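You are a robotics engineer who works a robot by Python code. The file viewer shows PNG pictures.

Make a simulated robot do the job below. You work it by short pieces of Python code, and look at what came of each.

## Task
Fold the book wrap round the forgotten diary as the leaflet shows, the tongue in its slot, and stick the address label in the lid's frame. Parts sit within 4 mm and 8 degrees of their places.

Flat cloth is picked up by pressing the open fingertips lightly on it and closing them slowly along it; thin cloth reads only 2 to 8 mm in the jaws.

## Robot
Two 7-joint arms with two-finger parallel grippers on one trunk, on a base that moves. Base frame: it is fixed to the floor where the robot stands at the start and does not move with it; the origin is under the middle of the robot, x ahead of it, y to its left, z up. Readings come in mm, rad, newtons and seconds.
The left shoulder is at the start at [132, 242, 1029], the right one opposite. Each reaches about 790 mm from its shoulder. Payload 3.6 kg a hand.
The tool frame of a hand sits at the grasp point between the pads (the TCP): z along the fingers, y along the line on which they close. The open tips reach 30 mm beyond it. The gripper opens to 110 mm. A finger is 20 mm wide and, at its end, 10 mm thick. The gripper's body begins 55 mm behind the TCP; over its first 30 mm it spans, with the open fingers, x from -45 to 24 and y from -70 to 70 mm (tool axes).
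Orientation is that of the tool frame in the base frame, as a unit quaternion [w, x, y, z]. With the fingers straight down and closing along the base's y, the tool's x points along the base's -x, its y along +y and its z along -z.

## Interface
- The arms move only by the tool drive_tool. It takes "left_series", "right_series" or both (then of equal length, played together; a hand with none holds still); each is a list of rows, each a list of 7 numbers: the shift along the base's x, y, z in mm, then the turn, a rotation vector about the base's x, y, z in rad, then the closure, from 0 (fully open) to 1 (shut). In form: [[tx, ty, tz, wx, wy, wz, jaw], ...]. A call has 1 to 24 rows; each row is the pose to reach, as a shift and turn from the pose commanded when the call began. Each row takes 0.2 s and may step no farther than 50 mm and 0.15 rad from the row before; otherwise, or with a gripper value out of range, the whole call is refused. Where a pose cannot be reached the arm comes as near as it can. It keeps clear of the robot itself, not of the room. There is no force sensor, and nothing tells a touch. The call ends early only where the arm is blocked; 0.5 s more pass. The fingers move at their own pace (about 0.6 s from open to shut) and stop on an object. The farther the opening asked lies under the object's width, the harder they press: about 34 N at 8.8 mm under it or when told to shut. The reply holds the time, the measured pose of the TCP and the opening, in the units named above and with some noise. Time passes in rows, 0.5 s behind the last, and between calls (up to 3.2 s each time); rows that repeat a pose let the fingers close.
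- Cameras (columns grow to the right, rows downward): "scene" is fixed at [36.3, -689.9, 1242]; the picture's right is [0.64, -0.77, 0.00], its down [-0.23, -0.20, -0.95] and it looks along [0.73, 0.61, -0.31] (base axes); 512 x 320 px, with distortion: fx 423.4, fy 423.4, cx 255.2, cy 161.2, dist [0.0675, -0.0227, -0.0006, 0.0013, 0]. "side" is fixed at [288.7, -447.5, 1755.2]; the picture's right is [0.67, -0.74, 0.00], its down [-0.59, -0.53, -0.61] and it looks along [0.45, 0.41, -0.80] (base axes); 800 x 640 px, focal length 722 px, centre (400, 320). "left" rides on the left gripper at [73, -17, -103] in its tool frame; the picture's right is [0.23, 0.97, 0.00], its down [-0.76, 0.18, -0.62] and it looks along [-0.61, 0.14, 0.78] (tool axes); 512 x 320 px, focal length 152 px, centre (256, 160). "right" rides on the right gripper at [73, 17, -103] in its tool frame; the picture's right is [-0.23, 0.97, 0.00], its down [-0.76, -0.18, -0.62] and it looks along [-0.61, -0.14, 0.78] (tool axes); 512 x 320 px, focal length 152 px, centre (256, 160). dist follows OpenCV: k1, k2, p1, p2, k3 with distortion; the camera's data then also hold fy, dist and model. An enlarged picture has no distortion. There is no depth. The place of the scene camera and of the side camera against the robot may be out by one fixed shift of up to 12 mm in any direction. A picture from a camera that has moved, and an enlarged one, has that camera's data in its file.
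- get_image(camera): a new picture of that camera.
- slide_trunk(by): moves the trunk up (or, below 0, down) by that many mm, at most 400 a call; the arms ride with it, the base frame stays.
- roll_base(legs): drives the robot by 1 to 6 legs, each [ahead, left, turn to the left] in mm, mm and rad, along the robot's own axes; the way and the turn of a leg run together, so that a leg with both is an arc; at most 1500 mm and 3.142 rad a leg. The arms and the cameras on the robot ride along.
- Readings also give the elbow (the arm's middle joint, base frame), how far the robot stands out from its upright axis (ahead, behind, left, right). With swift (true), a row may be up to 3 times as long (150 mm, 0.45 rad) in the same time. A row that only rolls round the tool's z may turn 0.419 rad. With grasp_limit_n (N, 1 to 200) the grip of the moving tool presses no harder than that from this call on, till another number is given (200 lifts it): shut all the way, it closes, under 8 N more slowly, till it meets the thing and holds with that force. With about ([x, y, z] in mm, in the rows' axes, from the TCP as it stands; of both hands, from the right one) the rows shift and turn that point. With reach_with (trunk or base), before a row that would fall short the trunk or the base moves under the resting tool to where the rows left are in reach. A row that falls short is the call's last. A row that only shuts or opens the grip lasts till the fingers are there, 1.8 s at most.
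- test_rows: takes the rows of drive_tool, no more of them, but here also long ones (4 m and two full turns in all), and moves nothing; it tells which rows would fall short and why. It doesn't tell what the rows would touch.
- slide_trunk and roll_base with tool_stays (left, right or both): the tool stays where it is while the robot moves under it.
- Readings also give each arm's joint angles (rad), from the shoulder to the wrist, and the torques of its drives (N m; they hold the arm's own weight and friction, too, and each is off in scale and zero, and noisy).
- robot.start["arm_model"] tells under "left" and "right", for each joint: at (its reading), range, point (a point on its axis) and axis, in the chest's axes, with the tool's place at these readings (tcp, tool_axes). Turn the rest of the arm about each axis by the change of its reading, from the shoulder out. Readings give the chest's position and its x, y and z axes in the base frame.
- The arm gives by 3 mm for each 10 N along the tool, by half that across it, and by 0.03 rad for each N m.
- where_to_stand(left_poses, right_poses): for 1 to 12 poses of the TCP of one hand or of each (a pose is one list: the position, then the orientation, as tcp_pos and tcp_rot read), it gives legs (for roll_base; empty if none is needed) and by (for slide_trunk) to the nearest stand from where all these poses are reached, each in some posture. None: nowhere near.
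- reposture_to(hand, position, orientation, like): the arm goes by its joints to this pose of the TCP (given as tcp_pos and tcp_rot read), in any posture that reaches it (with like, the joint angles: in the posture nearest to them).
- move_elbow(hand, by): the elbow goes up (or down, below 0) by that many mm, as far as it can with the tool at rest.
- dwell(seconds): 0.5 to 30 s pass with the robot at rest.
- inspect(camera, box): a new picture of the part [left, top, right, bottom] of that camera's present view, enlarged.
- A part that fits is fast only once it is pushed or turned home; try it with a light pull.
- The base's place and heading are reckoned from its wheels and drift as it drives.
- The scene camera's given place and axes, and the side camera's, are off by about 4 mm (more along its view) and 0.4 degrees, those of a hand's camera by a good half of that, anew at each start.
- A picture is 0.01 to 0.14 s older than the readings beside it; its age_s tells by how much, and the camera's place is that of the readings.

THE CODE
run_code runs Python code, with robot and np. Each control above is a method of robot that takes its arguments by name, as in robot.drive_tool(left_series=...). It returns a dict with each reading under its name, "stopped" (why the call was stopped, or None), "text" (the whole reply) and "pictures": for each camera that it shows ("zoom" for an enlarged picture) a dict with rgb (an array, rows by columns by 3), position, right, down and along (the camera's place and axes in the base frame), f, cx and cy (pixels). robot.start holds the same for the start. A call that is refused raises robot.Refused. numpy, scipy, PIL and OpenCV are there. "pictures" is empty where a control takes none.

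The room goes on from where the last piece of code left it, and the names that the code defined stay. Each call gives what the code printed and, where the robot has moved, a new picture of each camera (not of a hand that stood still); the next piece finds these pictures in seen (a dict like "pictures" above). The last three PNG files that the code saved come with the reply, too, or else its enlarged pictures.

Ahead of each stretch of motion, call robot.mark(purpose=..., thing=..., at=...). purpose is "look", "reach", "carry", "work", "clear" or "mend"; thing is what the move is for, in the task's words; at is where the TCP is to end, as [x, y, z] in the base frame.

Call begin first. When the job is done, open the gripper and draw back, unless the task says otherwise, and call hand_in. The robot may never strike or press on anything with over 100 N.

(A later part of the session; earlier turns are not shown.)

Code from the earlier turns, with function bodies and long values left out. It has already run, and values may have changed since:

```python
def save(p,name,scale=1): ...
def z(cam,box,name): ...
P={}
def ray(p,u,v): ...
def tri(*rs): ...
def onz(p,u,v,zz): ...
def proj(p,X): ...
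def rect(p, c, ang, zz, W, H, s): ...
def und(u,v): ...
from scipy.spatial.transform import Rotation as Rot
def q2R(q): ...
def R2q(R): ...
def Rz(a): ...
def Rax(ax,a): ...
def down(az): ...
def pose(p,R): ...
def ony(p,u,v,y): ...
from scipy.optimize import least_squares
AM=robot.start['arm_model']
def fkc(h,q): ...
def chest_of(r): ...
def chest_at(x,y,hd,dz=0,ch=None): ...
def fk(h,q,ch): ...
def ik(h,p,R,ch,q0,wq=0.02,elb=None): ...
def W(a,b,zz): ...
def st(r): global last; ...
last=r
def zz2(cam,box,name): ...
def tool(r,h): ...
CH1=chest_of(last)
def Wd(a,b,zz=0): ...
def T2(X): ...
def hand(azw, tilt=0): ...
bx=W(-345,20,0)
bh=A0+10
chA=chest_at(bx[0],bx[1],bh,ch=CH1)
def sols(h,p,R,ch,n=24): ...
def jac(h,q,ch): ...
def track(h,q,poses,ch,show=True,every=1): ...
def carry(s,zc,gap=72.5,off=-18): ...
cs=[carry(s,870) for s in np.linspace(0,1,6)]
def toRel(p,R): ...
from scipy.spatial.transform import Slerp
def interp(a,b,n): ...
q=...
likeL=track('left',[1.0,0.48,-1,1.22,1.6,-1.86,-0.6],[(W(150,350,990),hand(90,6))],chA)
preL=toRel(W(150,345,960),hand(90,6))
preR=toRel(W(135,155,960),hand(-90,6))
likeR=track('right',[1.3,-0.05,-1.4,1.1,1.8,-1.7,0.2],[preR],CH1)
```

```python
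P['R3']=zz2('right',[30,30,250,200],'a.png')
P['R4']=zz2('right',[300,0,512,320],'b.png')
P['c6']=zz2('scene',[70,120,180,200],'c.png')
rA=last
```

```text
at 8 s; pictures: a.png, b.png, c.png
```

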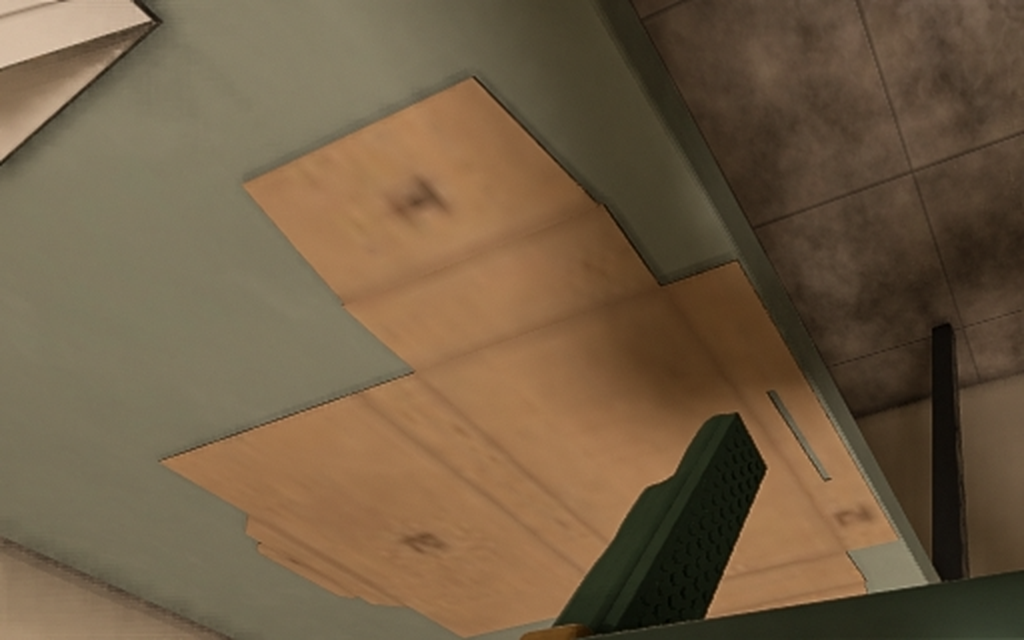

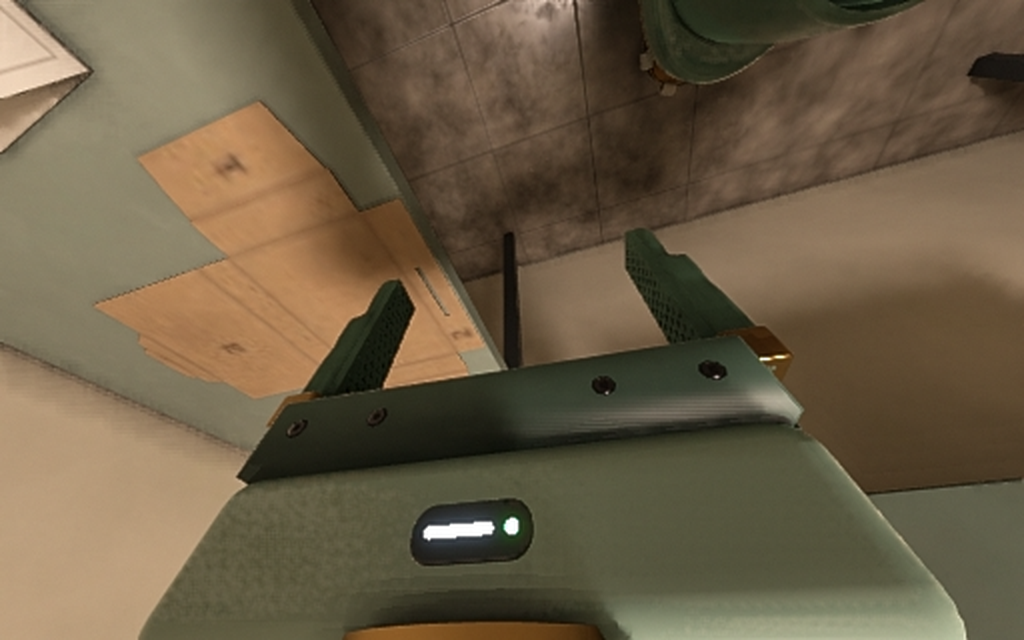

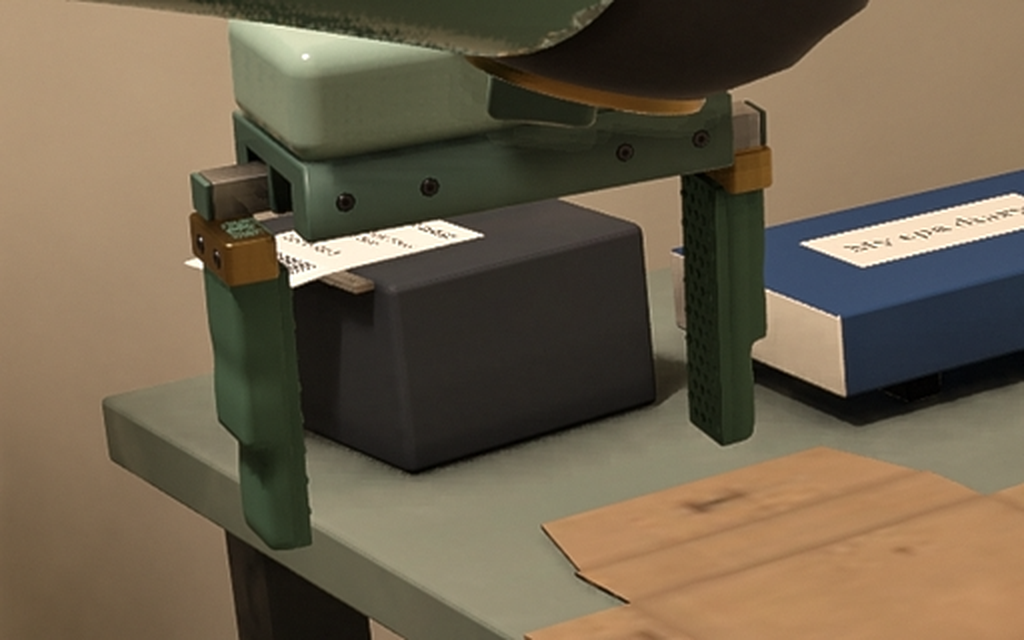

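```python
def plane(p,a,b):
    o,d1=ray(p,*a);_,d2=ray(p,*b);n=np.cross(d1,d2);return n/np.linalg.norm(n),o
n1,o1=plane(P['L0'],(388,173.5),(482.5,0));n2,o2=plane(P['R4'],(435,246.5),(512,240.5))
for x in (200,400):
    A=np.array([n1[1:],n2[1:]]);b=np.array([n1@o1-n1[0]*x,n2@o2-n2[0]*x]);yz=np.linalg.solve(A,b);print('cab',x,yz,T2([x,*yz]))
o,d=ray(P['L0'],388,173.5);print('corner',T2(o+d*(n2@(o2-o))/(n2@d)))
# ---- bundle
OBS=[] # (cam, pic, toolR, name or fixed point, uv)
def add(cam,key,Rt,d,half):
    for k,uv in d.items(): OBS.append((cam,P[key],Rt,k,np.array(uv,float)/(2 if half else 1)))
add('side','w',None,{k:pts for k,pts in {'Lf_f':(66,217),'Lf_b':(215,127),'FL':(124,307),'BL':(310,189),'fL':(72,343),'fR':(271,556),'FR':(325,517),'BR':(515,376),'Rf_f':(442,601),'Rf_b':(594,482),'lidL':(529,48),'lidR':(735,214)}.items()},0)
add('scene','c3',None,{'Lf_f':(110,129),'Lf_b':(533,10),'FL':(243,244),'BL':(778,81),'fL':(84,294),'fR':(597,590),'FR':(765,527)},1)
add('scene','c4',None,{'BR':(538,332),'Rf_f':(366,582),'Rf_b':(708,442),'lidL':(570,19)},1)
RtA=tool(rA,'right')[1];Rt0=tool(robot.start,'right')[1];Lt0=tool(robot.start,'left')[1]
add('right','R3',RtA,{'Rf_f':(473,77),'Rf_b':(243,183),'BR':(414,373),'FR':(661,286),'fR':(737,261),'fL':(897,541),'FL':(846,551),'lidR':(160,461)},1)
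add('right','fr',Rt0,{'fR':(573,294),'Rf_f':(481,347),'FR':(572,326)},1)
for k,(a,b) in {'d_nl':((48,321),(119,244)),'d_nr':((262,514),(360,339)),'d_fr':((704,252),(909,198)),'d_fl':((485,79),(660,120)),'d_nr_b':((276,581),(369,453)),'d_fr_b':((707,319),(913,305)),
'l1':((197,308),(301,233)),'l2':((277,380),(391,267)),'l3':((526,237),(701,192)),'l4':((445,170),(610,163))}.items():
    add('side','s2',None,{k:a},0);add('scene','c2',None,{k:b},1)
for k,a,b,c in [('labFL',(28,404),(515,434),(633,316)),('labFR',(248,592),(592,466),(396,273)),('labBR',(710,288),(797,408),None),('labBL',(488,111),(720,382),None)]:
    add('side','lab_side',None,{k:a},0);add('scene','c5',None,{k:b},1)
    if c: add('left','lab_left',Lt0,{k:c},1)
FIX={}
def fix(cam,key,Rt,r,h,t,uv,half=1):
    p,R=tool(r,h);n='fix%d'%len(FIX);FIX[n]=p+R@np.array(t,float);add(cam,key,Rt,{n:uv},half)
r1={'right_tcp_pos':[347.6,-16.9,1083.2],'right_tcp_rot':[-0.002,-0.001,1.0,0.0]}
fix('scene','c5',None,r1,'right',(10,55,30),(188,334));fix('scene','c5',None,r1,'right',(-10,55,30),(269,316))
fix('scene','c6',None,rA,'right',(10,55,30),(311,545));fix('scene','c6',None,rA,'right',(10,-55,30),(722,445));fix('scene','c6',None,rA,'right',(-10,-55,30),(690,428))
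fix('right','fr2',Rt0,robot.start,'right',(10,55,30),(212,129));fix('right','fr2',Rt0,robot.start,'right',(-10,55,30),(213,355))
fix('right','fr3',Rt0,robot.start,'right',(10,-55,30),(595,113));fix('right','fr3',Rt0,robot.start,'right',(-10,-55,30),(687,290))
CAMS=['side','scene','right','left']
def corr(cam,p,Rt,c):
    M=np.eye(3) if Rt is None else Rt
    dR=Rot.from_rotvec(M@c[3:]).as_matrix();q=dict(p)
    q['position']=np.array(p['position'])+M@c[:3]
    for k in('right','down','along'): q[k]=dR@np.array(p[k])
    return q
FLAT=['Lf_f','Lf_b','FL','BL','fL','fR','FR','BR','Rf_f','Rf_b','lidL','lidR']
def bundle():
    names=sorted({o[3] for o in OBS if o[3] not in FIX})
    X0=np.array([tri(*[ray(o[1],*o[4]) for o in OBS if o[3]==n])[0] for n in names])
    def f(v):
        C=v[:24].reshape(4,6);sh=v[24:27];X=dict(zip(names,v[28:].reshape(-1,3)));e=[]
        for cam,p,Rt,n,uv in OBS:
            c=C[CAMS.index(cam)].copy()
            if Rt is None: c[:3]+=sh
            o,d=ray(corr(cam,p,Rt,c),*uv);Y=FIX.get(n,X.get(n))
            e.append(np.cross(Y-o,d)/(0.8 if n in FIX else 0.5))
        for i in range(4):
            s=1 if i<2 else 0.55
            e+= [C[i,:3]/(4*s),C[i,3:]/np.radians(0.4*s)]
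        e.append(sh/6);e.append([(X[n][2]-v[27])/0.2 for n in FLAT])
        return np.concatenate(e)
    s=least_squares(f,np.concatenate([np.zeros(27),[808],X0.ravel()]),x_scale='jac')
    C=s.x[:24].reshape(4,6).copy();C[:2,:3]+=s.x[24:27]
    print('rms',np.sqrt(np.mean(s.fun**2)),'z',s.x[27],'sd z',np.sqrt(np.linalg.inv(s.jac.T@s.jac)[27,27]))
    for i in range(4): print(CAMS[i],C[i,:3],np.array2string(np.degrees(C[i,3:]),precision=2))
    return dict(zip(CAMS,C)),dict(zip(names,s.x[28:].reshape(-1,3)))
CC,XX=bundle()
for k,v in XX.items(): print(k,v,T2(v))
```

```text
cab 200 [493.8 954.4] [-531.9  321.7  954.4]
cab 400 [480.9 947.7] [-331.6  328.4  947.7]
corner [-360.2  327.4  948.7]
rms 0.4472304663154159 z 801.3041003156262 sd z 0.8902945578711293
side [ 5.7 -3.4 -4.1] [-0.04 -0.1  -0.17]
scene [ 2.6 -1.2 -1.3] [0.02 0.3  0.04]
right [ 2.7 -0.3 -1.1] [ 0.05 -0.21 -0.26]
left [-0.2  0.7 -0.3] [-0.08 -0.02  0.  ]
BL [790.2 210.9 801.3] [ 83.1  97.8 801.3]
BR [771.2  11.6 801.3] [  83.7 -102.3  801.3]
FL [647.  225.8 801.3] [-60.9  98.7 801.3]
FR [626.1  25.5 801.3] [ -62.2 -102.7  801.3]
Lf_b [785.1 297.1 801.3] [ 69.5 183.2 801.3]
Lf_f [669.4 309.4 801.3] [-46.8 184.  801.3]
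Rf_b [746.6 -73.2 801.3] [  67.5 -189.2  801.3]
Rf_f [632.3 -61.7 801.3] [ -47.5 -188.9  801.3]
d_fl [1004.7  410.1  846.3] [277.  317.  846.3]
d_fr [990.9 286.9 846.9] [275.4 193.1 846.9]
d_fr_b [992.7 289.  813.4] [276.9 195.3 813.4]
d_nl [817.  429.  846.3] [ 88.4 317.5 846.3]
d_nr [804.7 306.6 846. ] [ 88.2 194.5 846. ]
d_nr_b [805.3 307.  813.6] [ 88.7 194.9 813.6]
fL [608.7 229.2 801.3] [-99.3  98.3 801.3]
fR [588.   29.9 801.3] [-100.4 -102.   801.3]
l1 [854.8 395.3 847.2] [129.3 287.6 847.2]
l2 [849.2 348.5 847.4] [128.4 240.5 847.4]
l3 [954.8 337.2 847.6] [234.6 239.7 847.6]
l4 [960.9 384.2 846.7] [236.  287.  846.7]
labBL [728.6 479.1 875.4] [ -4.4 358.8 875.4]
labBR [726.5 418.8 875.8] [ -0.7 298.5 875.8]
labFL [638.3 480.6 873.5] [-94.5 351.4 873.5]
labFR [637.3 421.4 872.7] [-89.6 292.4 872.7]
lidL [979.1 191.4 801.3] [273.   96.9 801.3]
lidR [958.   -6.8 801.2] [ 271.4 -102.4  801.2]
at 8 s; pictures: none, as the robot has not moved
```

```python
c0=(XX['FL']+XX['FR']+XX['BL']+XX['BR'])/4
d=XX['lidL']+XX['lidR']-XX['fL']-XX['fR'];ang=np.arctan2(d[1],d[0]);A0=np.degrees(ang);Rw=Rz(A0);print(c0,A0)
P['R5']=zz2('right',[310,0,470,100],'a.png')
P['L2']=zz2('left',[300,20,512,230],'b.png')
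def onb(p,u,v,b):
    o,d=ray(p,u,v);o=T2(o);d=Rw.T@d;return o+d*(b-o[1])/d[1]
for n,uv in {'corner':(520,230),'hbase_lo':(600,270),'hbase_hi':(805,372),'hmid':(730,335),'knobbase':(617,152),'knobtip':(568,140),'doortop':(815,455)}.items():
    print(n,[onb(P['L1'],uv[0]/2,uv[1]/2,b) for b in (329,305)])
```

```text
[708.6 118.5 801.3] -5.750378652599638
corner [array([-373.1,  329. ,  950. ]), array([-377.4,  305. , 1002.7])]
hbase_lo [array([-377.6,  329. , 1030.9]), array([-380.9,  305. , 1065.7])]
hbase_hi [array([-382.2,  329. , 1112.9]), array([-384.5,  305. , 1129.6])]
hmid [array([-381. ,  329. , 1092.8]), array([-383.6,  305. , 1113.9])]
knobbase [array([-413.8,  329. ,  993.6]), array([-409.1,  305. , 1036.6])]
knobtip [array([-415. ,  329. ,  946.8]), array([-410.1,  305. , 1000.2])]
doortop [array([-371. ,  329. , 1127.7]), array([-375.8,  305. , 1141.1])]
at 8 s; pictures: a.png, b.png
```

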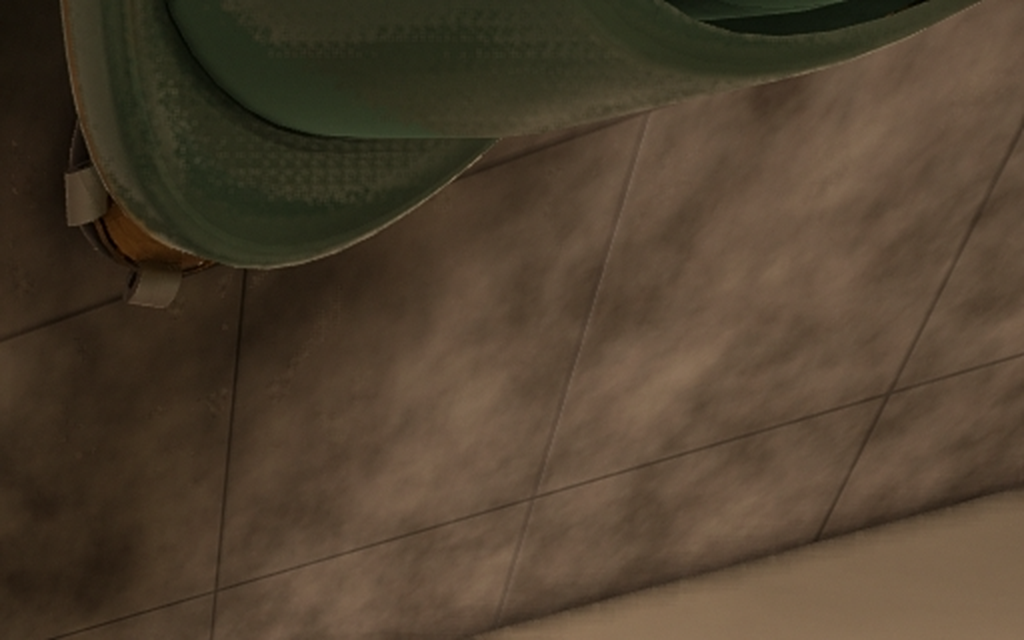

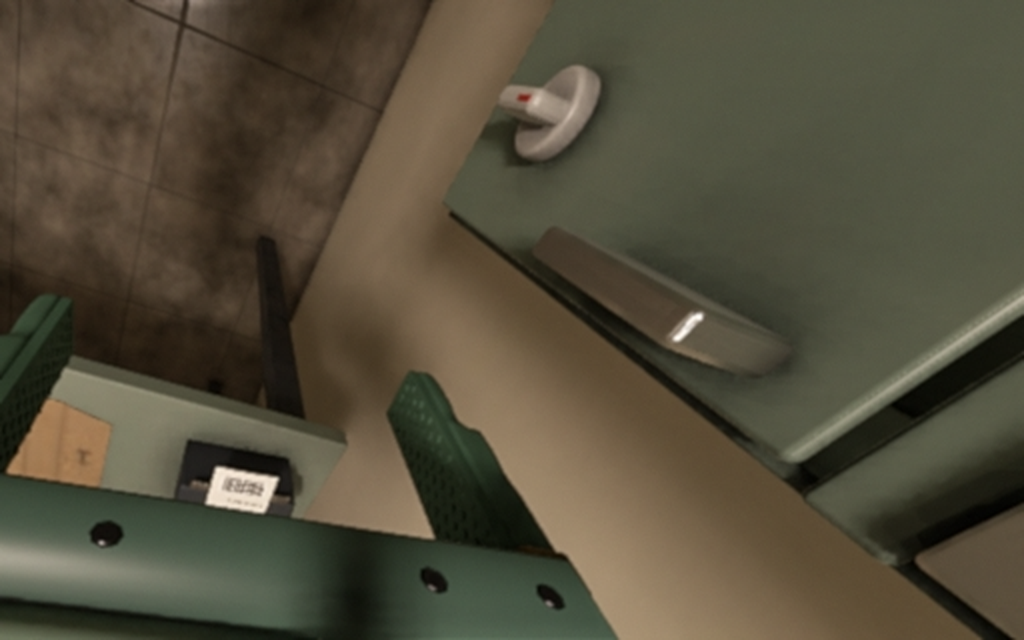

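```python
bx=W(-300,-30,0);bh=A0+15;chA=chest_at(bx[0],bx[1],bh,ch=CH1);print(bx,bh)
CMD={'left':tool(last,'left'),'right':preR};JAW={'left':0.,'right':0.}
def jaw(w): return float(np.clip(1-w/110,0,1))
def ang_of(Ra,Rb): return Rot.from_matrix(Rb@Ra.T).magnitude()
def seg(a,b,v=45,w=0.14,n=None):
    if n is None: n=max(1,int(np.ceil(max(np.linalg.norm(b[0]-a[0])/v,ang_of(a[1],b[1])/w))))
    ps=interp(a,b,n)
    return [(p,R,a[2]+(b[2]-a[2])*(i+1)/n) for i,(p,R) in enumerate(ps)]
def cur(h): return (CMD[h][0],CMD[h][1],JAW[h])
def path(h,*wps):
    # wp: (p,R,jaw[,n rows]); None keeps the value
    a=cur(h);out=[]
    for w in wps:
        b=(np.array(w[0],float) if w[0] is not None else a[0],w[1] if w[1] is not None else a[1],w[2] if len(w)>2 and w[2] is not None else a[2])
        out+=seg(a,b,n=w[3] if len(w)>3 else None);a=b
    return out
def rows(h,ps):
    p0,R0=CMD[h]
    return [[float(v) for v in (p-p0)]+[float(v) for v in Rot.from_matrix(R@R0.T).as_rotvec()]+[float(j)] for p,R,j in ps]
def pad(L,Rr):
    if L and Rr:
        n=max(len(L),len(Rr));L=L+[L[-1]]*(n-len(L));Rr=Rr+[Rr[-1]]*(n-len(Rr))
    return L,Rr
def kw(L,Rr):
    L,Rr=pad(L,Rr);k={}
    if L: k['left_series']=rows('left',L)
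    if Rr: k['right_series']=rows('right',Rr)
    return k
def test(L=None,Rr=None):
    r=robot.test_rows(**kw(L,Rr));print(r['text']);return r
def brief(r):
    for h in('left','right'):
        p,R=tool(r,h);print(h,'tcp',T2(p),'dev',Rw.T@(p-CMD[h][0]),'rot dev %.1f'%np.degrees(ang_of(R,CMD[h][1])),'w',r[h+'_grip_width'],np.array2string(np.array(r[h+'_joint angles']),precision=2),'elb',T2(r[h+'_elbow']))
def go(L=None,Rr=None,**extra):
    global last
    L,Rr=pad(L,Rr);n=len(L or Rr)
    for i in range(0,n,24):
        l=L[i:i+24] if L else None;rr=Rr[i:i+24] if Rr else None
        r=robot.drive_tool(**kw(l,rr),**extra);last=r
        for h,ps in(('left',l),('right',rr)):
            if ps: CMD[h]=(ps[-1][0],ps[-1][1]);JAW[h]=ps[-1][2]
        if r['stopped']: print('STOPPED',r['stopped']);print(r['text']);break
    brief(r);return r
preL=toRel(W(150,350,945),hand(90,6));print(preL[0],'right will be at',T2(Rz(bh+0.17)@(preR[0]-[1,-1.2,0])+bx))
Lp=path('left',(np.array([450,330,1010.]),down(172),0.1),(preL[0],preL[1],jaw(70)))
q=track('left',last['left_joint angles'],[(p,R) for p,R,j in Lp],CH1,every=2)
test(Lp)
```

```text
[407.1 118.7   0. ] 9.249621347400362
[534.8 247.8 945. ] right will be at [166.4 146.3 960. ]
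l 0 err 13.2 [ 1.25 -0.39  0.99  1.88  0.57  2.85  0.51] elb [-375.2  -12.1 1123.1] wr [-303.3  238.7 1248.6]
l 2 err 25.9 [ 0.98 -0.39  0.77  1.8   0.88  2.85  0.73] elb [-411.2  -19.5 1059.3] wr [-268.   195.4 1190.3]
l 4 err 23.3 [ 0.94 -0.39  0.72  1.77  0.96  2.85  0.57] elb [-417.6  -21.1 1051. ] wr [-257.5  182.7 1180. ]
l 6 err 19.1 [ 0.92 -0.39  0.69  1.73  1.02  2.85  0.39] elb [-421.4  -22.2 1046.6] wr [-246.3  171.9 1171.1]
l 8 err 13.7 [ 0.91 -0.39  0.66  1.68  1.07  2.85  0.2 ] elb [-422.8  -22.9 1045.1] wr [-234.2  162.4 1163.2]
l 10 err 7.1 [ 0.91 -0.39  0.65  1.62  1.11  2.85  0.  ] elb [-422.4  -23.2 1045.6] wr [-221.3  153.4 1156. ]
l 12 err 0.0 [ 0.93 -0.4   0.65  1.56  1.16  2.82 -0.18] elb [-420.3  -24.9 1049.1] wr [-207.9  144.3 1149.3]
l 14 err 0.0 [ 0.92 -0.38  0.61  1.47  1.27  2.76 -0.3 ] elb [-419.1  -18.  1047.8] wr [-191.2  135.5 1139.1]
l 15 err 0.0 [ 0.93 -0.36  0.59  1.42  1.34  2.73 -0.36] elb [-417.9  -14.2 1047.8] wr [-182.7  130.9 1134. ]
left hand would fall short: row 1, 2, 3, 4, 5, 6, 7, 8, 9, 10, 11, 12, 13, 14, 15, 16 (row 1: joint 2, 6 at its end (1 is at the shoulder); short by 24.0 mm and 0.035 rad; another posture of the arm reaches the last pose; with reach_with the robot looks for a place from which the rows are in reach)
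at 8 s; pictures: scene, side
```

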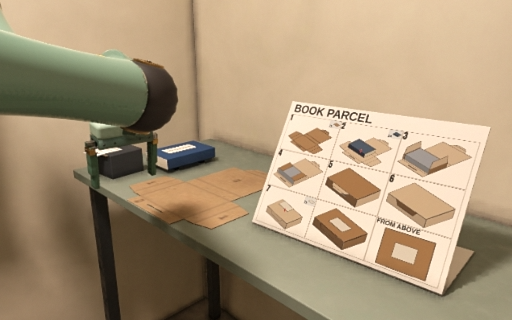

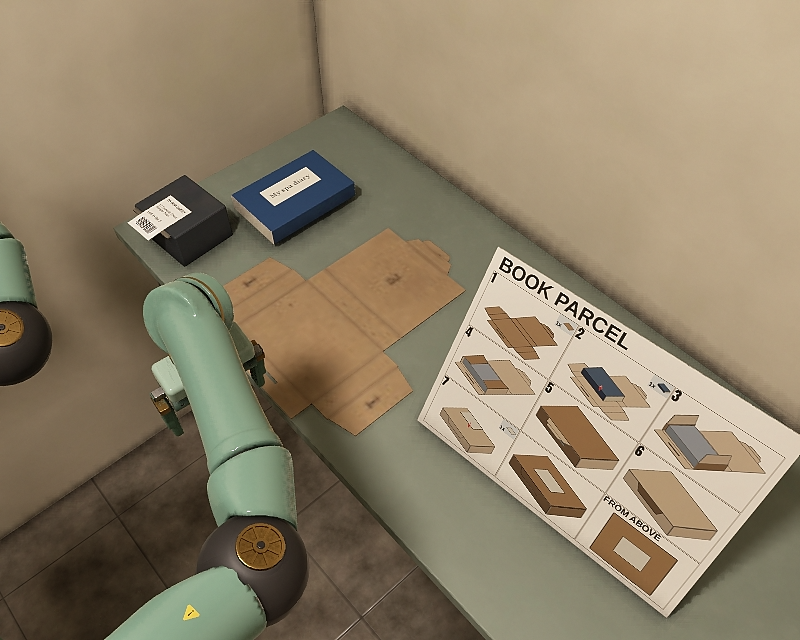

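```python
mid1=(np.array([480,350,1060.]),Rax([0,-1,0],14)@down(170),0.1)
mid2=(np.array([535,285,985.]),Rax([0,-1,0],10)@down(125),0.25)
Lp=path('left',mid1,mid2,(preL[0],preL[1],jaw(70)))
q=track('left',last['left_joint angles'],[(p,R) for p,R,j in Lp],CH1,every=2)
for p,R,j in Lp[::2]: print('cam',T2(p+R@[95,-17,-103]),'finger',T2(p+R@[0,75,-55]))
_=test(Lp)
```

```text
l 0 err 7.0 [ 1.27 -0.39  0.98  1.91  0.61  2.85  0.5 ] elb [-372.1  -12.  1131.3] wr [-311.5  237.3 1265.5]
l 2 err 6.6 [ 1.09 -0.39  0.79  1.91  0.97  2.85  0.66] elb [-393.7  -17.3 1086.2] wr [-293.6  205.1 1242.2]
l 4 err 0.0 [ 1.01 -0.4   0.72  1.85  1.07  2.83  0.55] elb [-405.8  -22.1 1068.4] wr [-271.9  184.8 1220.4]
l 6 err 0.0 [ 0.92 -0.36  0.6   1.75  1.23  2.79  0.5 ] elb [-418.6  -13.3 1046.6] wr [-247.1  165.5 1196.3]
l 8 err 0.0 [ 0.85 -0.29  0.46  1.65  1.44  2.72  0.49] elb [-429.2    1.8 1028.9] wr [-222.3  145.  1172.1]
l 10 err 0.0 [ 0.88 -0.33  0.52  1.6   1.41  2.72  0.24] elb [-425.8   -6.3 1035.2] wr [-213.3  144.1 1161.9]
l 12 err 0.0 [ 0.9  -0.35  0.57  1.53  1.38  2.71 -0.01] elb [-421.8  -13.1 1042.4] wr [-202.1  141.  1151.1]
l 14 err 0.0 [ 0.93 -0.38  0.62  1.46  1.35  2.69 -0.23] elb [-417.8  -18.3 1049.6] wr [-189.4  135.  1139.8]
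l 15 err 0.0 [ 0.95 -0.39  0.64  1.42  1.34  2.67 -0.34] elb [-416.   -20.2 1052.9] wr [-182.7  130.9 1134. ]
cam [-401.   210.5 1171.6] finger [-306.5  306.9 1132.1]
cam [-368.6  195.3 1136.6] finger [-258.7  280.9 1116.5]
cam [-345.8  201.6 1114.9] finger [-218.3  257.6 1095.2]
cam [-316.4  206.2 1094.3] finger [-179.3  229.2 1073. ]
cam [-281.1  207.5 1074.6] finger [-143.1  196.2 1049.8]
cam [-258.7  218.6 1065.5] finger [-129.   173.  1035.7]
cam [-231.5  223.6 1055.3] finger [-118.5  147.  1021.4]
cam [-201.2  221.7 1043.7] finger [-112.4  119.  1006.9]
left hand would fall short: row 1, 2, 3, 4, 5, 6, 7, 8, 9, 10, 11, 12, 13, 14, 15, 16 (row 1: joint 2, 6 at its end (1 is at the shoulder); short by 10.0 mm and 0.035 rad; another posture of the arm reaches the last pose; with reach_with the robot looks for a place from which the rows are in reach)
at 8 s; pictures: scene, side
```

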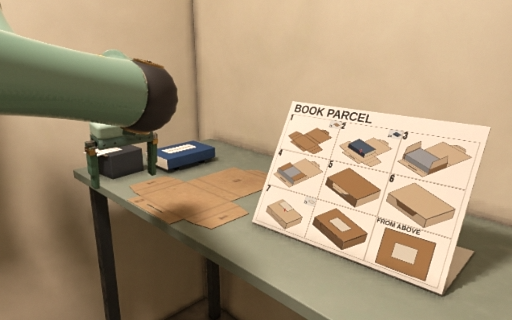

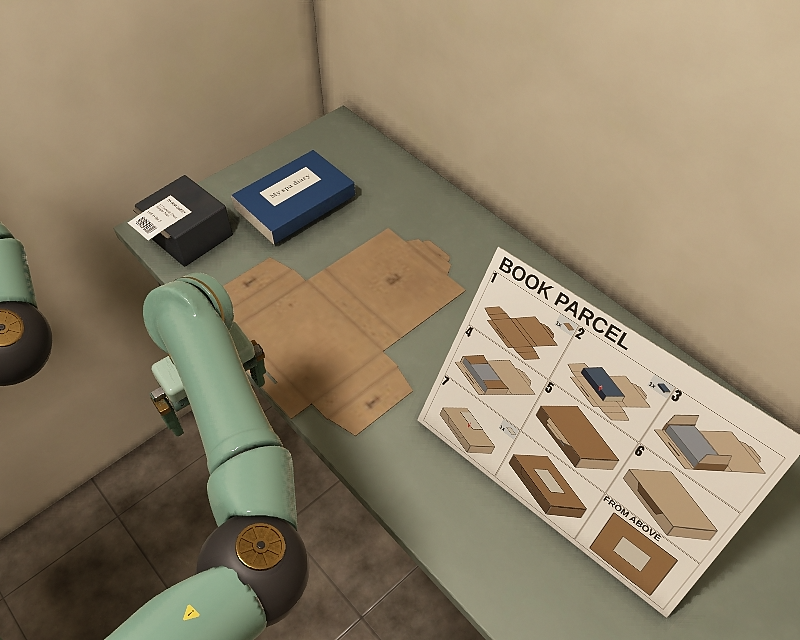

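```python
likeL=track('left',[0.8,0.0,0.05,1.42,2.1,2.65,0.3],[preL],CH1)
q0=np.array(last['left_joint angles'])
for s in np.linspace(0,1,7):
    p,R,pts,_=fk('left',q0+(likeL-q0)*s,CH1);print('tip',T2(p+30*R[:,2]),'cam',T2(p+R@[95,-17,-103]),'fing',T2(p+R@[0,75,-55]),'elb',T2(pts[3]),'wr',T2(pts[5]))
DC=T2((XX['d_nl']+XX['d_nr']+XX['d_fl']+XX['d_fr'])/4);print(DC)
q=track('left',likeL,[c[0] for c in cs]+[(W(50,120,900),hand(45)),(W(0,200,831),hand(90))],chA)
q=track('right',last['right_joint angles'],[c[1] for c in cs]+[(W(-60,-80,900),hand(-135)),(W(0,-200,831),hand(-90))],chA)
```

```text
l 0 err 0.0 [ 0.84  0.31 -0.31  1.42  2.55  2.76  0.44] elb [-449.8  164.8 1027.7] wr [-182.7  130.9 1134. ]
tip [-324.8  244.  1055. ] cam [-417.3  217.6 1188.2] fing [-332.2  318.7 1140. ] elb [-367.4  -10.9 1144.9] wr [-324.4  244.1 1275.1]
tip [-256.9  275.9 1089.5] cam [-379.1  252.2 1196.8] fing [-265.5  334.6 1186.1] elb [-369.2   20.7 1123.1] wr [-303.2  239.  1301.4]
tip [-195.   273.4 1115.1] cam [-331.2  272.6 1207. ] fing [-198.3  317.1 1219.6] elb [-376.1   51.4 1101.3] wr [-276.   221.7 1313. ]
tip [-146.5  240.7 1112.2] cam [-277.6  274.3 1205.4] fing [-137.8  270.8 1221.2] elb [-387.9   81.1 1080.2] wr [-244.8  196.3 1304. ]
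tip [-122.7  191.6 1072. ] cam [-226.8  259.8 1179.2] fing [ -95.6  209.2 1180.7] elb [-404.4  109.9 1060.4] wr [-214.3  168.5 1270.7]
tip [-134.5  142.9 1000.3] cam [-191.6  237.4 1122. ] fing [ -84.   149.1 1101.6] elb [-425.1  137.7 1042.6] wr [-191.1  144.7 1212.9]
tip [-186.5  108.2  915.2] cam [-185.5  217.9 1037.5] fing [-111.   104.7  999.7] elb [-449.8  164.8 1027.7] wr [-182.7  130.9 1134. ]
[170.7 258.1 846.4]
l 0 err 0.0 [ 0.67  0.15 -0.17  1.38  2.5   2.5   0.51] elb [-134.2  307.7  987.8] wr [ 143.7  347.1 1059. ]
l 1 err 0.0 [ 0.65  0.17 -0.33  1.47  2.56  2.55  0.34] elb [-140.7  307.4  983.2] wr [ 138.6  297.7 1059. ]
l 2 err 0.0 [ 0.65  0.16 -0.51  1.53  2.61  2.59  0.2 ] elb [-139.7  301.1  981.7] wr [ 132.3  239.1 1059. ]
l 3 err 0.0 [ 0.67  0.13 -0.68  1.57  2.64  2.6   0.07] elb [-132.5  286.6  982.3] wr [ 122.2  172.2 1059. ]
l 4 err 0.0 [ 0.7   0.05 -0.86  1.58  2.67  2.6  -0.04] elb [-121.4  261.8  984.7] wr [ 105.8   98.5 1059. ]
l 5 err 0.0 [ 0.73 -0.06 -1.03  1.55  2.7   2.58 -0.15] elb [-110.6  225.6  989.3] wr [  81.4   20.3 1059. ]
l 6 err 0.0 [ 0.65  0.19 -0.87  1.9   2.47  2.84  0.31] elb [-146.5  300.2  977.1] wr [  50.  120. 1090.]
l 7 err 0.0 [ 0.2   0.17 -0.46  2.    2.24  2.66  0.74] elb [-264.6  270.7  927.3] wr [   0.  200. 1021.]
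r 0 err 0.0 [ 1.25 -0.12 -1.5   1.01  1.64 -1.6   0.3 ] elb [  70.9 -113.6 1107.2] wr [ 144.2  162.3 1059. ]
r 1 err 0.0 [ 1.24  0.06 -1.6   1.45  1.59 -1.65  0.93] elb [  88.5 -164.8 1099.2] wr [  81.9  121.8 1059. ]
r 2 err 0.0 [ 1.24  0.14 -1.68  1.74  1.55 -1.71  1.49] elb [  93.7 -189.1 1096.8] wr [  24.1   89.4 1059. ]
r 3 err 0.0 [ 1.24  0.16 -1.76  1.93  1.52 -1.79  2.03] elb [  94.3 -197.2 1094.6] wr [ -27.    63.2 1059. ]
r 4 err 0.0 [ 1.24  0.15 -1.84  2.07  1.53 -1.88  2.54] elb [  92.9 -196.2 1092.3] wr [ -69.7   41.  1059. ]
r 5 err 2.4 [ 0.97  0.21 -1.7   2.18  1.57 -2.26  3.  ] elb [  52.8 -224.2 1027.2] wr [-101.1   19.  1058.3]
r 6 err 0.0 [ 0.98  0.6  -1.6   2.47  1.64 -2.18  2.06] elb [  59.9 -341.4 1056.6] wr [ -60.   -80.  1090.1]
r 7 err 0.0 [ 0.77  1.1  -1.5   2.36  1.23 -1.63  0.51] elb [ -12.5 -477.7 1102. ] wr [  -0.  -200.  1021.1]
at 8 s; pictures: none, as the robot has not moved
```

```python
likeL=track('left',[0.8,0.05,0.1,1.42,2.1,2.72,0.2],[preL],CH1)
robot.mark(purpose='reach',thing='diary',at=[float(v) for v in preL[0]])
r=robot.reposture_to(hand='left',position=[float(v) for v in preL[0]],orientation=R2q(preL[1]),like=[float(v) for v in likeL]); st(r);CMD['left']=preL;rB=r
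P['L3']=zz2('left',[270,30,500,200],'a.png')
P['L4']=zz2('left',[0,0,260,240],'b.png')
```

```text
l 0 err 0.0 [ 0.82  0.27 -0.26  1.42  2.4   2.85  0.31] elb [-449.1  154.  1023.1] wr [-182.7  130.9 1134. ]
stopped None
time 12.0
left_tcp_pos [535.0, 247.1, 945.2]
left_tcp_rot [0.033, 0.793, 0.606, -0.042]
left_grip_width 109.9
left_joint angles [0.817, 0.265, -0.251, 1.429, 2.36, 2.88, 0.278]
left_elbow [277.6, 314.5, 1023.5]
right_tcp_pos [498.5, 46.4, 960.0]
right_tcp_rot [0.041, -0.641, 0.766, 0.035]
right_grip_width 110.0
right_joint angles [1.403, 0.056, -1.445, 1.265, 1.857, -1.794, 0.356]
right_elbow [360.9, -230.5, 1151.1]
robot x, y, heading [1.0, -1.2, -0.003]
stands out [607.0, 286.0, 380.0, 302.0]
chest position [39.6, 0.8, 1234.3]
at 12 s; pictures: scene, left, side, a.png, b.png
```

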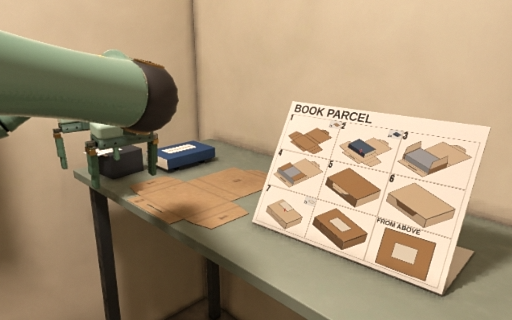

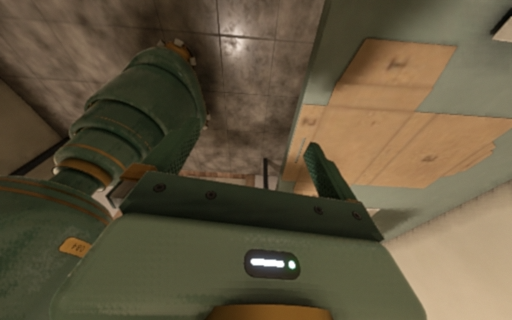

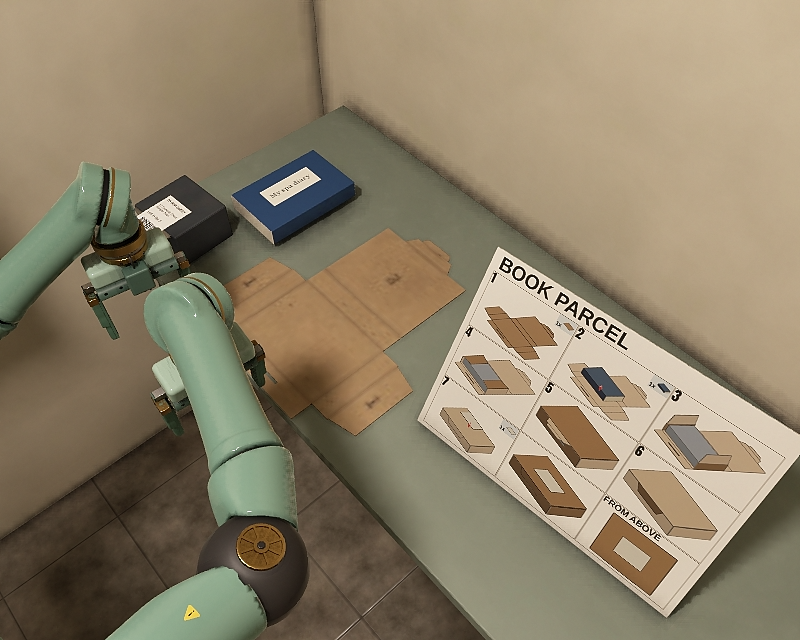

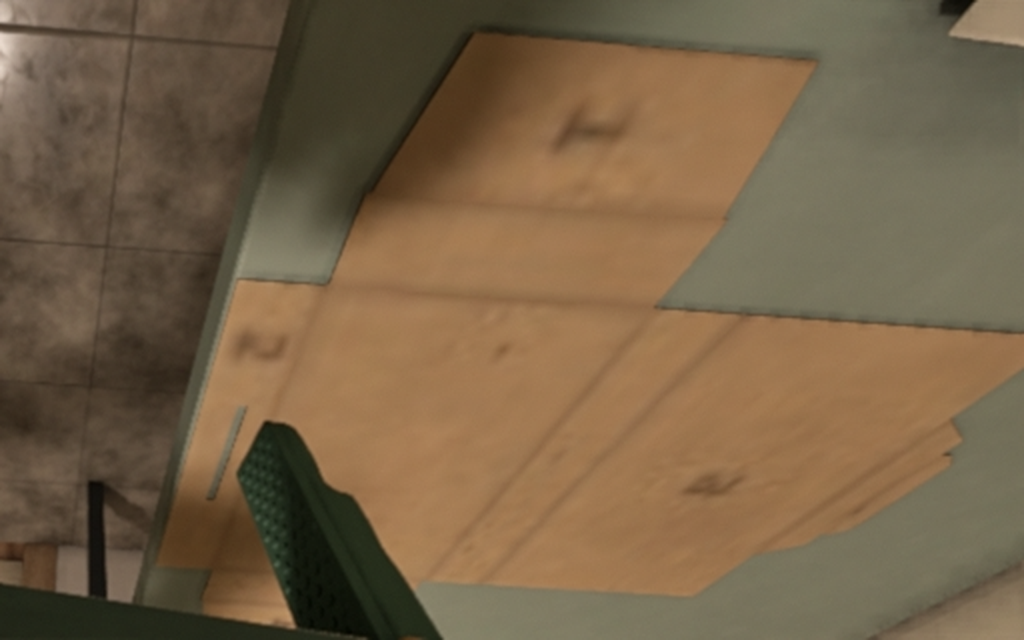

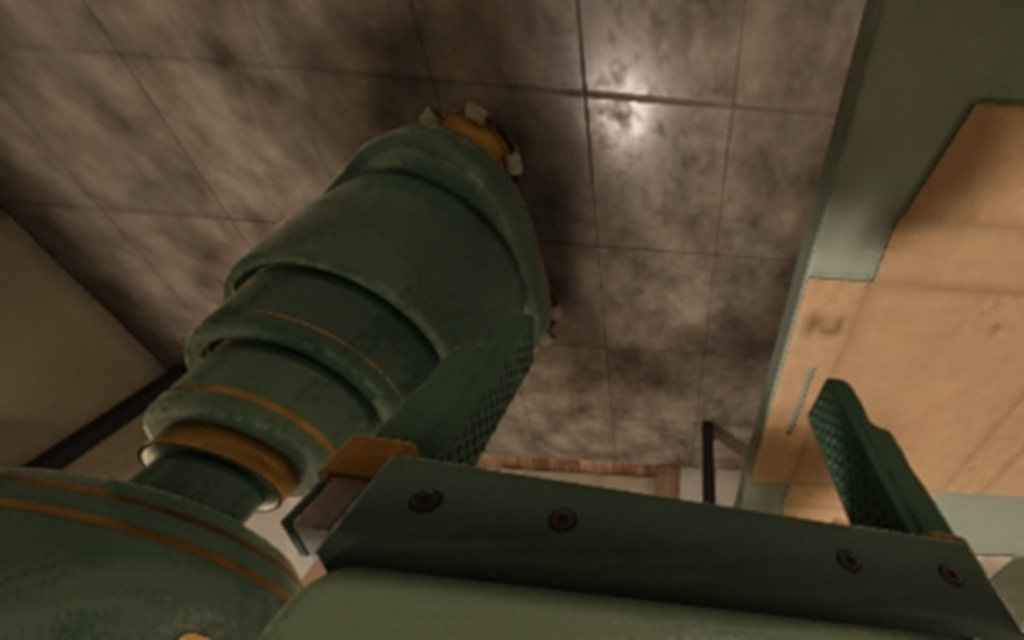

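```python
LtB=tool(rB,'left')[1]
add('left','L3',LtB,{'Lf_f':(475,32),'Lf_b':(817,61),'BL':(656,307),'FL':(328,285),'fL':(238,280),'fR':(158,565),'FR':(208,569),'BR':(421,582),'lidR':(694,596)},1)
fix('left','L3',LtB,rB,'left',(10,55,30),(266,422));fix('left','L3',LtB,rB,'left',(-10,55,30),(237,475))
CC,XX=bundle()
c0=(XX['FL']+XX['FR']+XX['BL']+XX['BR'])/4
d=XX['lidL']+XX['lidR']-XX['fL']-XX['fR'];ang=np.arctan2(d[1],d[0]);A0=np.degrees(ang);Rw=Rz(A0);print(c0,A0)
for k,v in XX.items(): print(k,T2(v))
for uv in [(320,200),(232,265),(192,330),(150,405),(140,452),(132,480)]:
    o,dd=ray(P['L4'],uv[0]/2,uv[1]/2);t=-(o[:2]@dd[:2])/(dd[:2]@dd[:2]);X=o+t*dd;print(uv,np.linalg.norm(X[:2]),X[2])
```

```text
rms 0.6154669435680199 z 802.3604453999251 sd z 0.551141914140375
side [ 5.3 -1.6 -7.4] [-0.05 -0.17 -0.1 ]
scene [ 4.9  1.2 -2.2] [0.01 0.29 0.12]
right [ 2.5 -0.1 -0.6] [ 0.07 -0.21 -0.29]
left [ 5.3 -1.5 -2.1] [-0.06 -0.26 -0.05]
[706.7 117.8 802.4] -5.61921279984452
BL [ 72.2 100.  802.4]
BR [ 72.2 -99.9 802.5]
FL [-71.5  99.9 802.4]
FR [ -72.9 -100.   802.4]
Lf_b [ 58.3 185.1 802.3]
Lf_f [-57.3 185.6 802.3]
Rf_b [  56.8 -185.9  802.3]
Rf_f [ -57.6 -185.7  802.4]
d_fl [265.1 318.9 847. ]
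d_fr [263.6 195.4 847.6]
d_fr_b [265.1 197.6 814.2]
d_nl [ 77.1 318.9 846.9]
d_nr [ 76.9 196.3 846.8]
d_nr_b [ 77.5 196.7 814.5]
fL [-109.9   99.4  802.5]
fR [-109.9  -99.   802.2]
l1 [117.9 289.2 847.9]
l2 [117.  242.3 848.1]
l3 [222.8 241.7 848.3]
l4 [224.2 288.9 847.3]
labBL [-15.5 359.7 875.9]
labBR [-11.7 299.7 876.4]
labFL [-105.   353.   873.7]
labFR [-100.3  293.5  873.2]
lidL [261.2  99.4 802.3]
lidR [260.4 -98.9 802.3]
(320, 200) 171.48095076377518 354.77137119010877
(232, 265) 149.8710910480607 545.5745326056608
(192, 330) 115.2444431004855 642.02109381541
(150, 405) 80.73075108236661 733.9676198593831
(140, 452) 54.54310488906885 777.6268513088846
(132, 480) 40.84543033866915 803.3530231463183
at 12 s; pictures: none, as the robot has not moved
```

```python
def leg_to(X,hd):
    x,y,h=last['robot x, y, heading'];th=np.radians(hd)-h
    d=Rz(-np.degrees(h+th/2))[:2,:2]@(np.array(X[:2])-[x,y]);s=np.sinc(th/2/np.pi)
    return [float(d[0]/s),float(d[1]/s),float(th)]
bx=W(-300,-30,0);bh=A0+15
lg=leg_to(bx,bh);print(lg)
robot.mark(purpose='reach',thing='diary',at=[float(v) for v in W(160,175,960)])
r=robot.roll_base(legs=[lg]);st(r)
for h in('left','right'): CMD[h]=tool(r,h)
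brief(r);rC=r
```

```text
[412.8698025869933, 85.837372328426, 0.16672562307165348]
stopped None
time 18.0
left_tcp_pos [893.5, 450.3, 945.0]
left_tcp_rot [0.035, 0.742, 0.669, -0.039]
left_grip_width 109.9
left_joint angles [0.82, 0.265, -0.251, 1.428, 2.361, 2.88, 0.276]
left_elbow [631.3, 474.7, 1019.5]
right_tcp_pos [888.2, 244.6, 959.4]
right_tcp_rot [0.038, -0.701, 0.711, 0.037]
right_grip_width 110.0
right_joint angles [1.405, 0.056, -1.445, 1.267, 1.857, -1.794, 0.358]
right_elbow [802.7, -51.1, 1152.2]
robot x, y, heading [408.3, 119.2, 0.164]
stands out [607.0, 327.0, 380.0, 302.0]
chest position [444.4, 124.0, 1233.9]
left tcp [153.4 349.1 945. ] dev [0. 0. 0.] rot dev 0.0 w 109.9 [ 0.82  0.27 -0.25  1.43  2.36  2.88  0.28] elb [-110.   347.8 1019.5]
right tcp [168.2 143.9 959.4] dev [0. 0. 0.] rot dev 0.0 w 110.0 [ 1.41  0.06 -1.45  1.27  1.86 -1.79  0.36] elb [ 112.1 -158.7 1152.2]
at 18 s; pictures: scene, right, left, side
```

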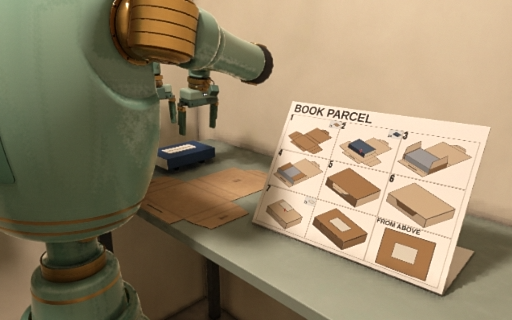

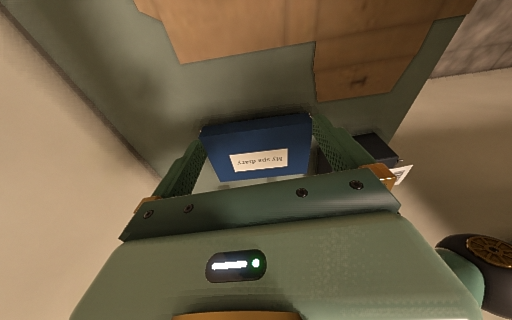

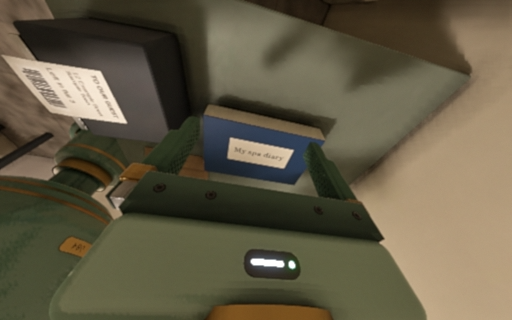

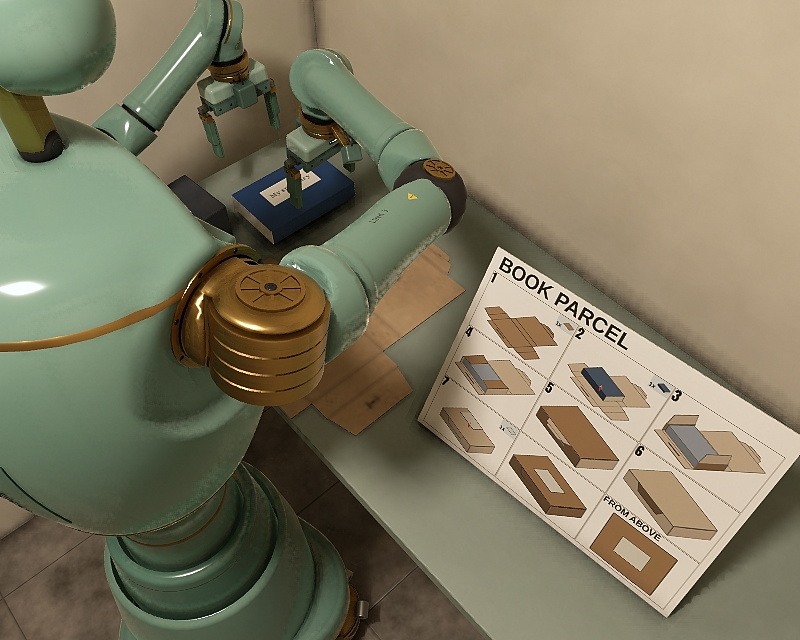

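```python
P['R6']=zz2('right',[190,100,330,190],'a.png')
P['L6']=zz2('left',[195,100,335,190],'b.png')
P['R7']=zz2('right',[120,0,470,150],'c.png')
```

```text
at 18 s; pictures: a.png, b.png, c.png
```

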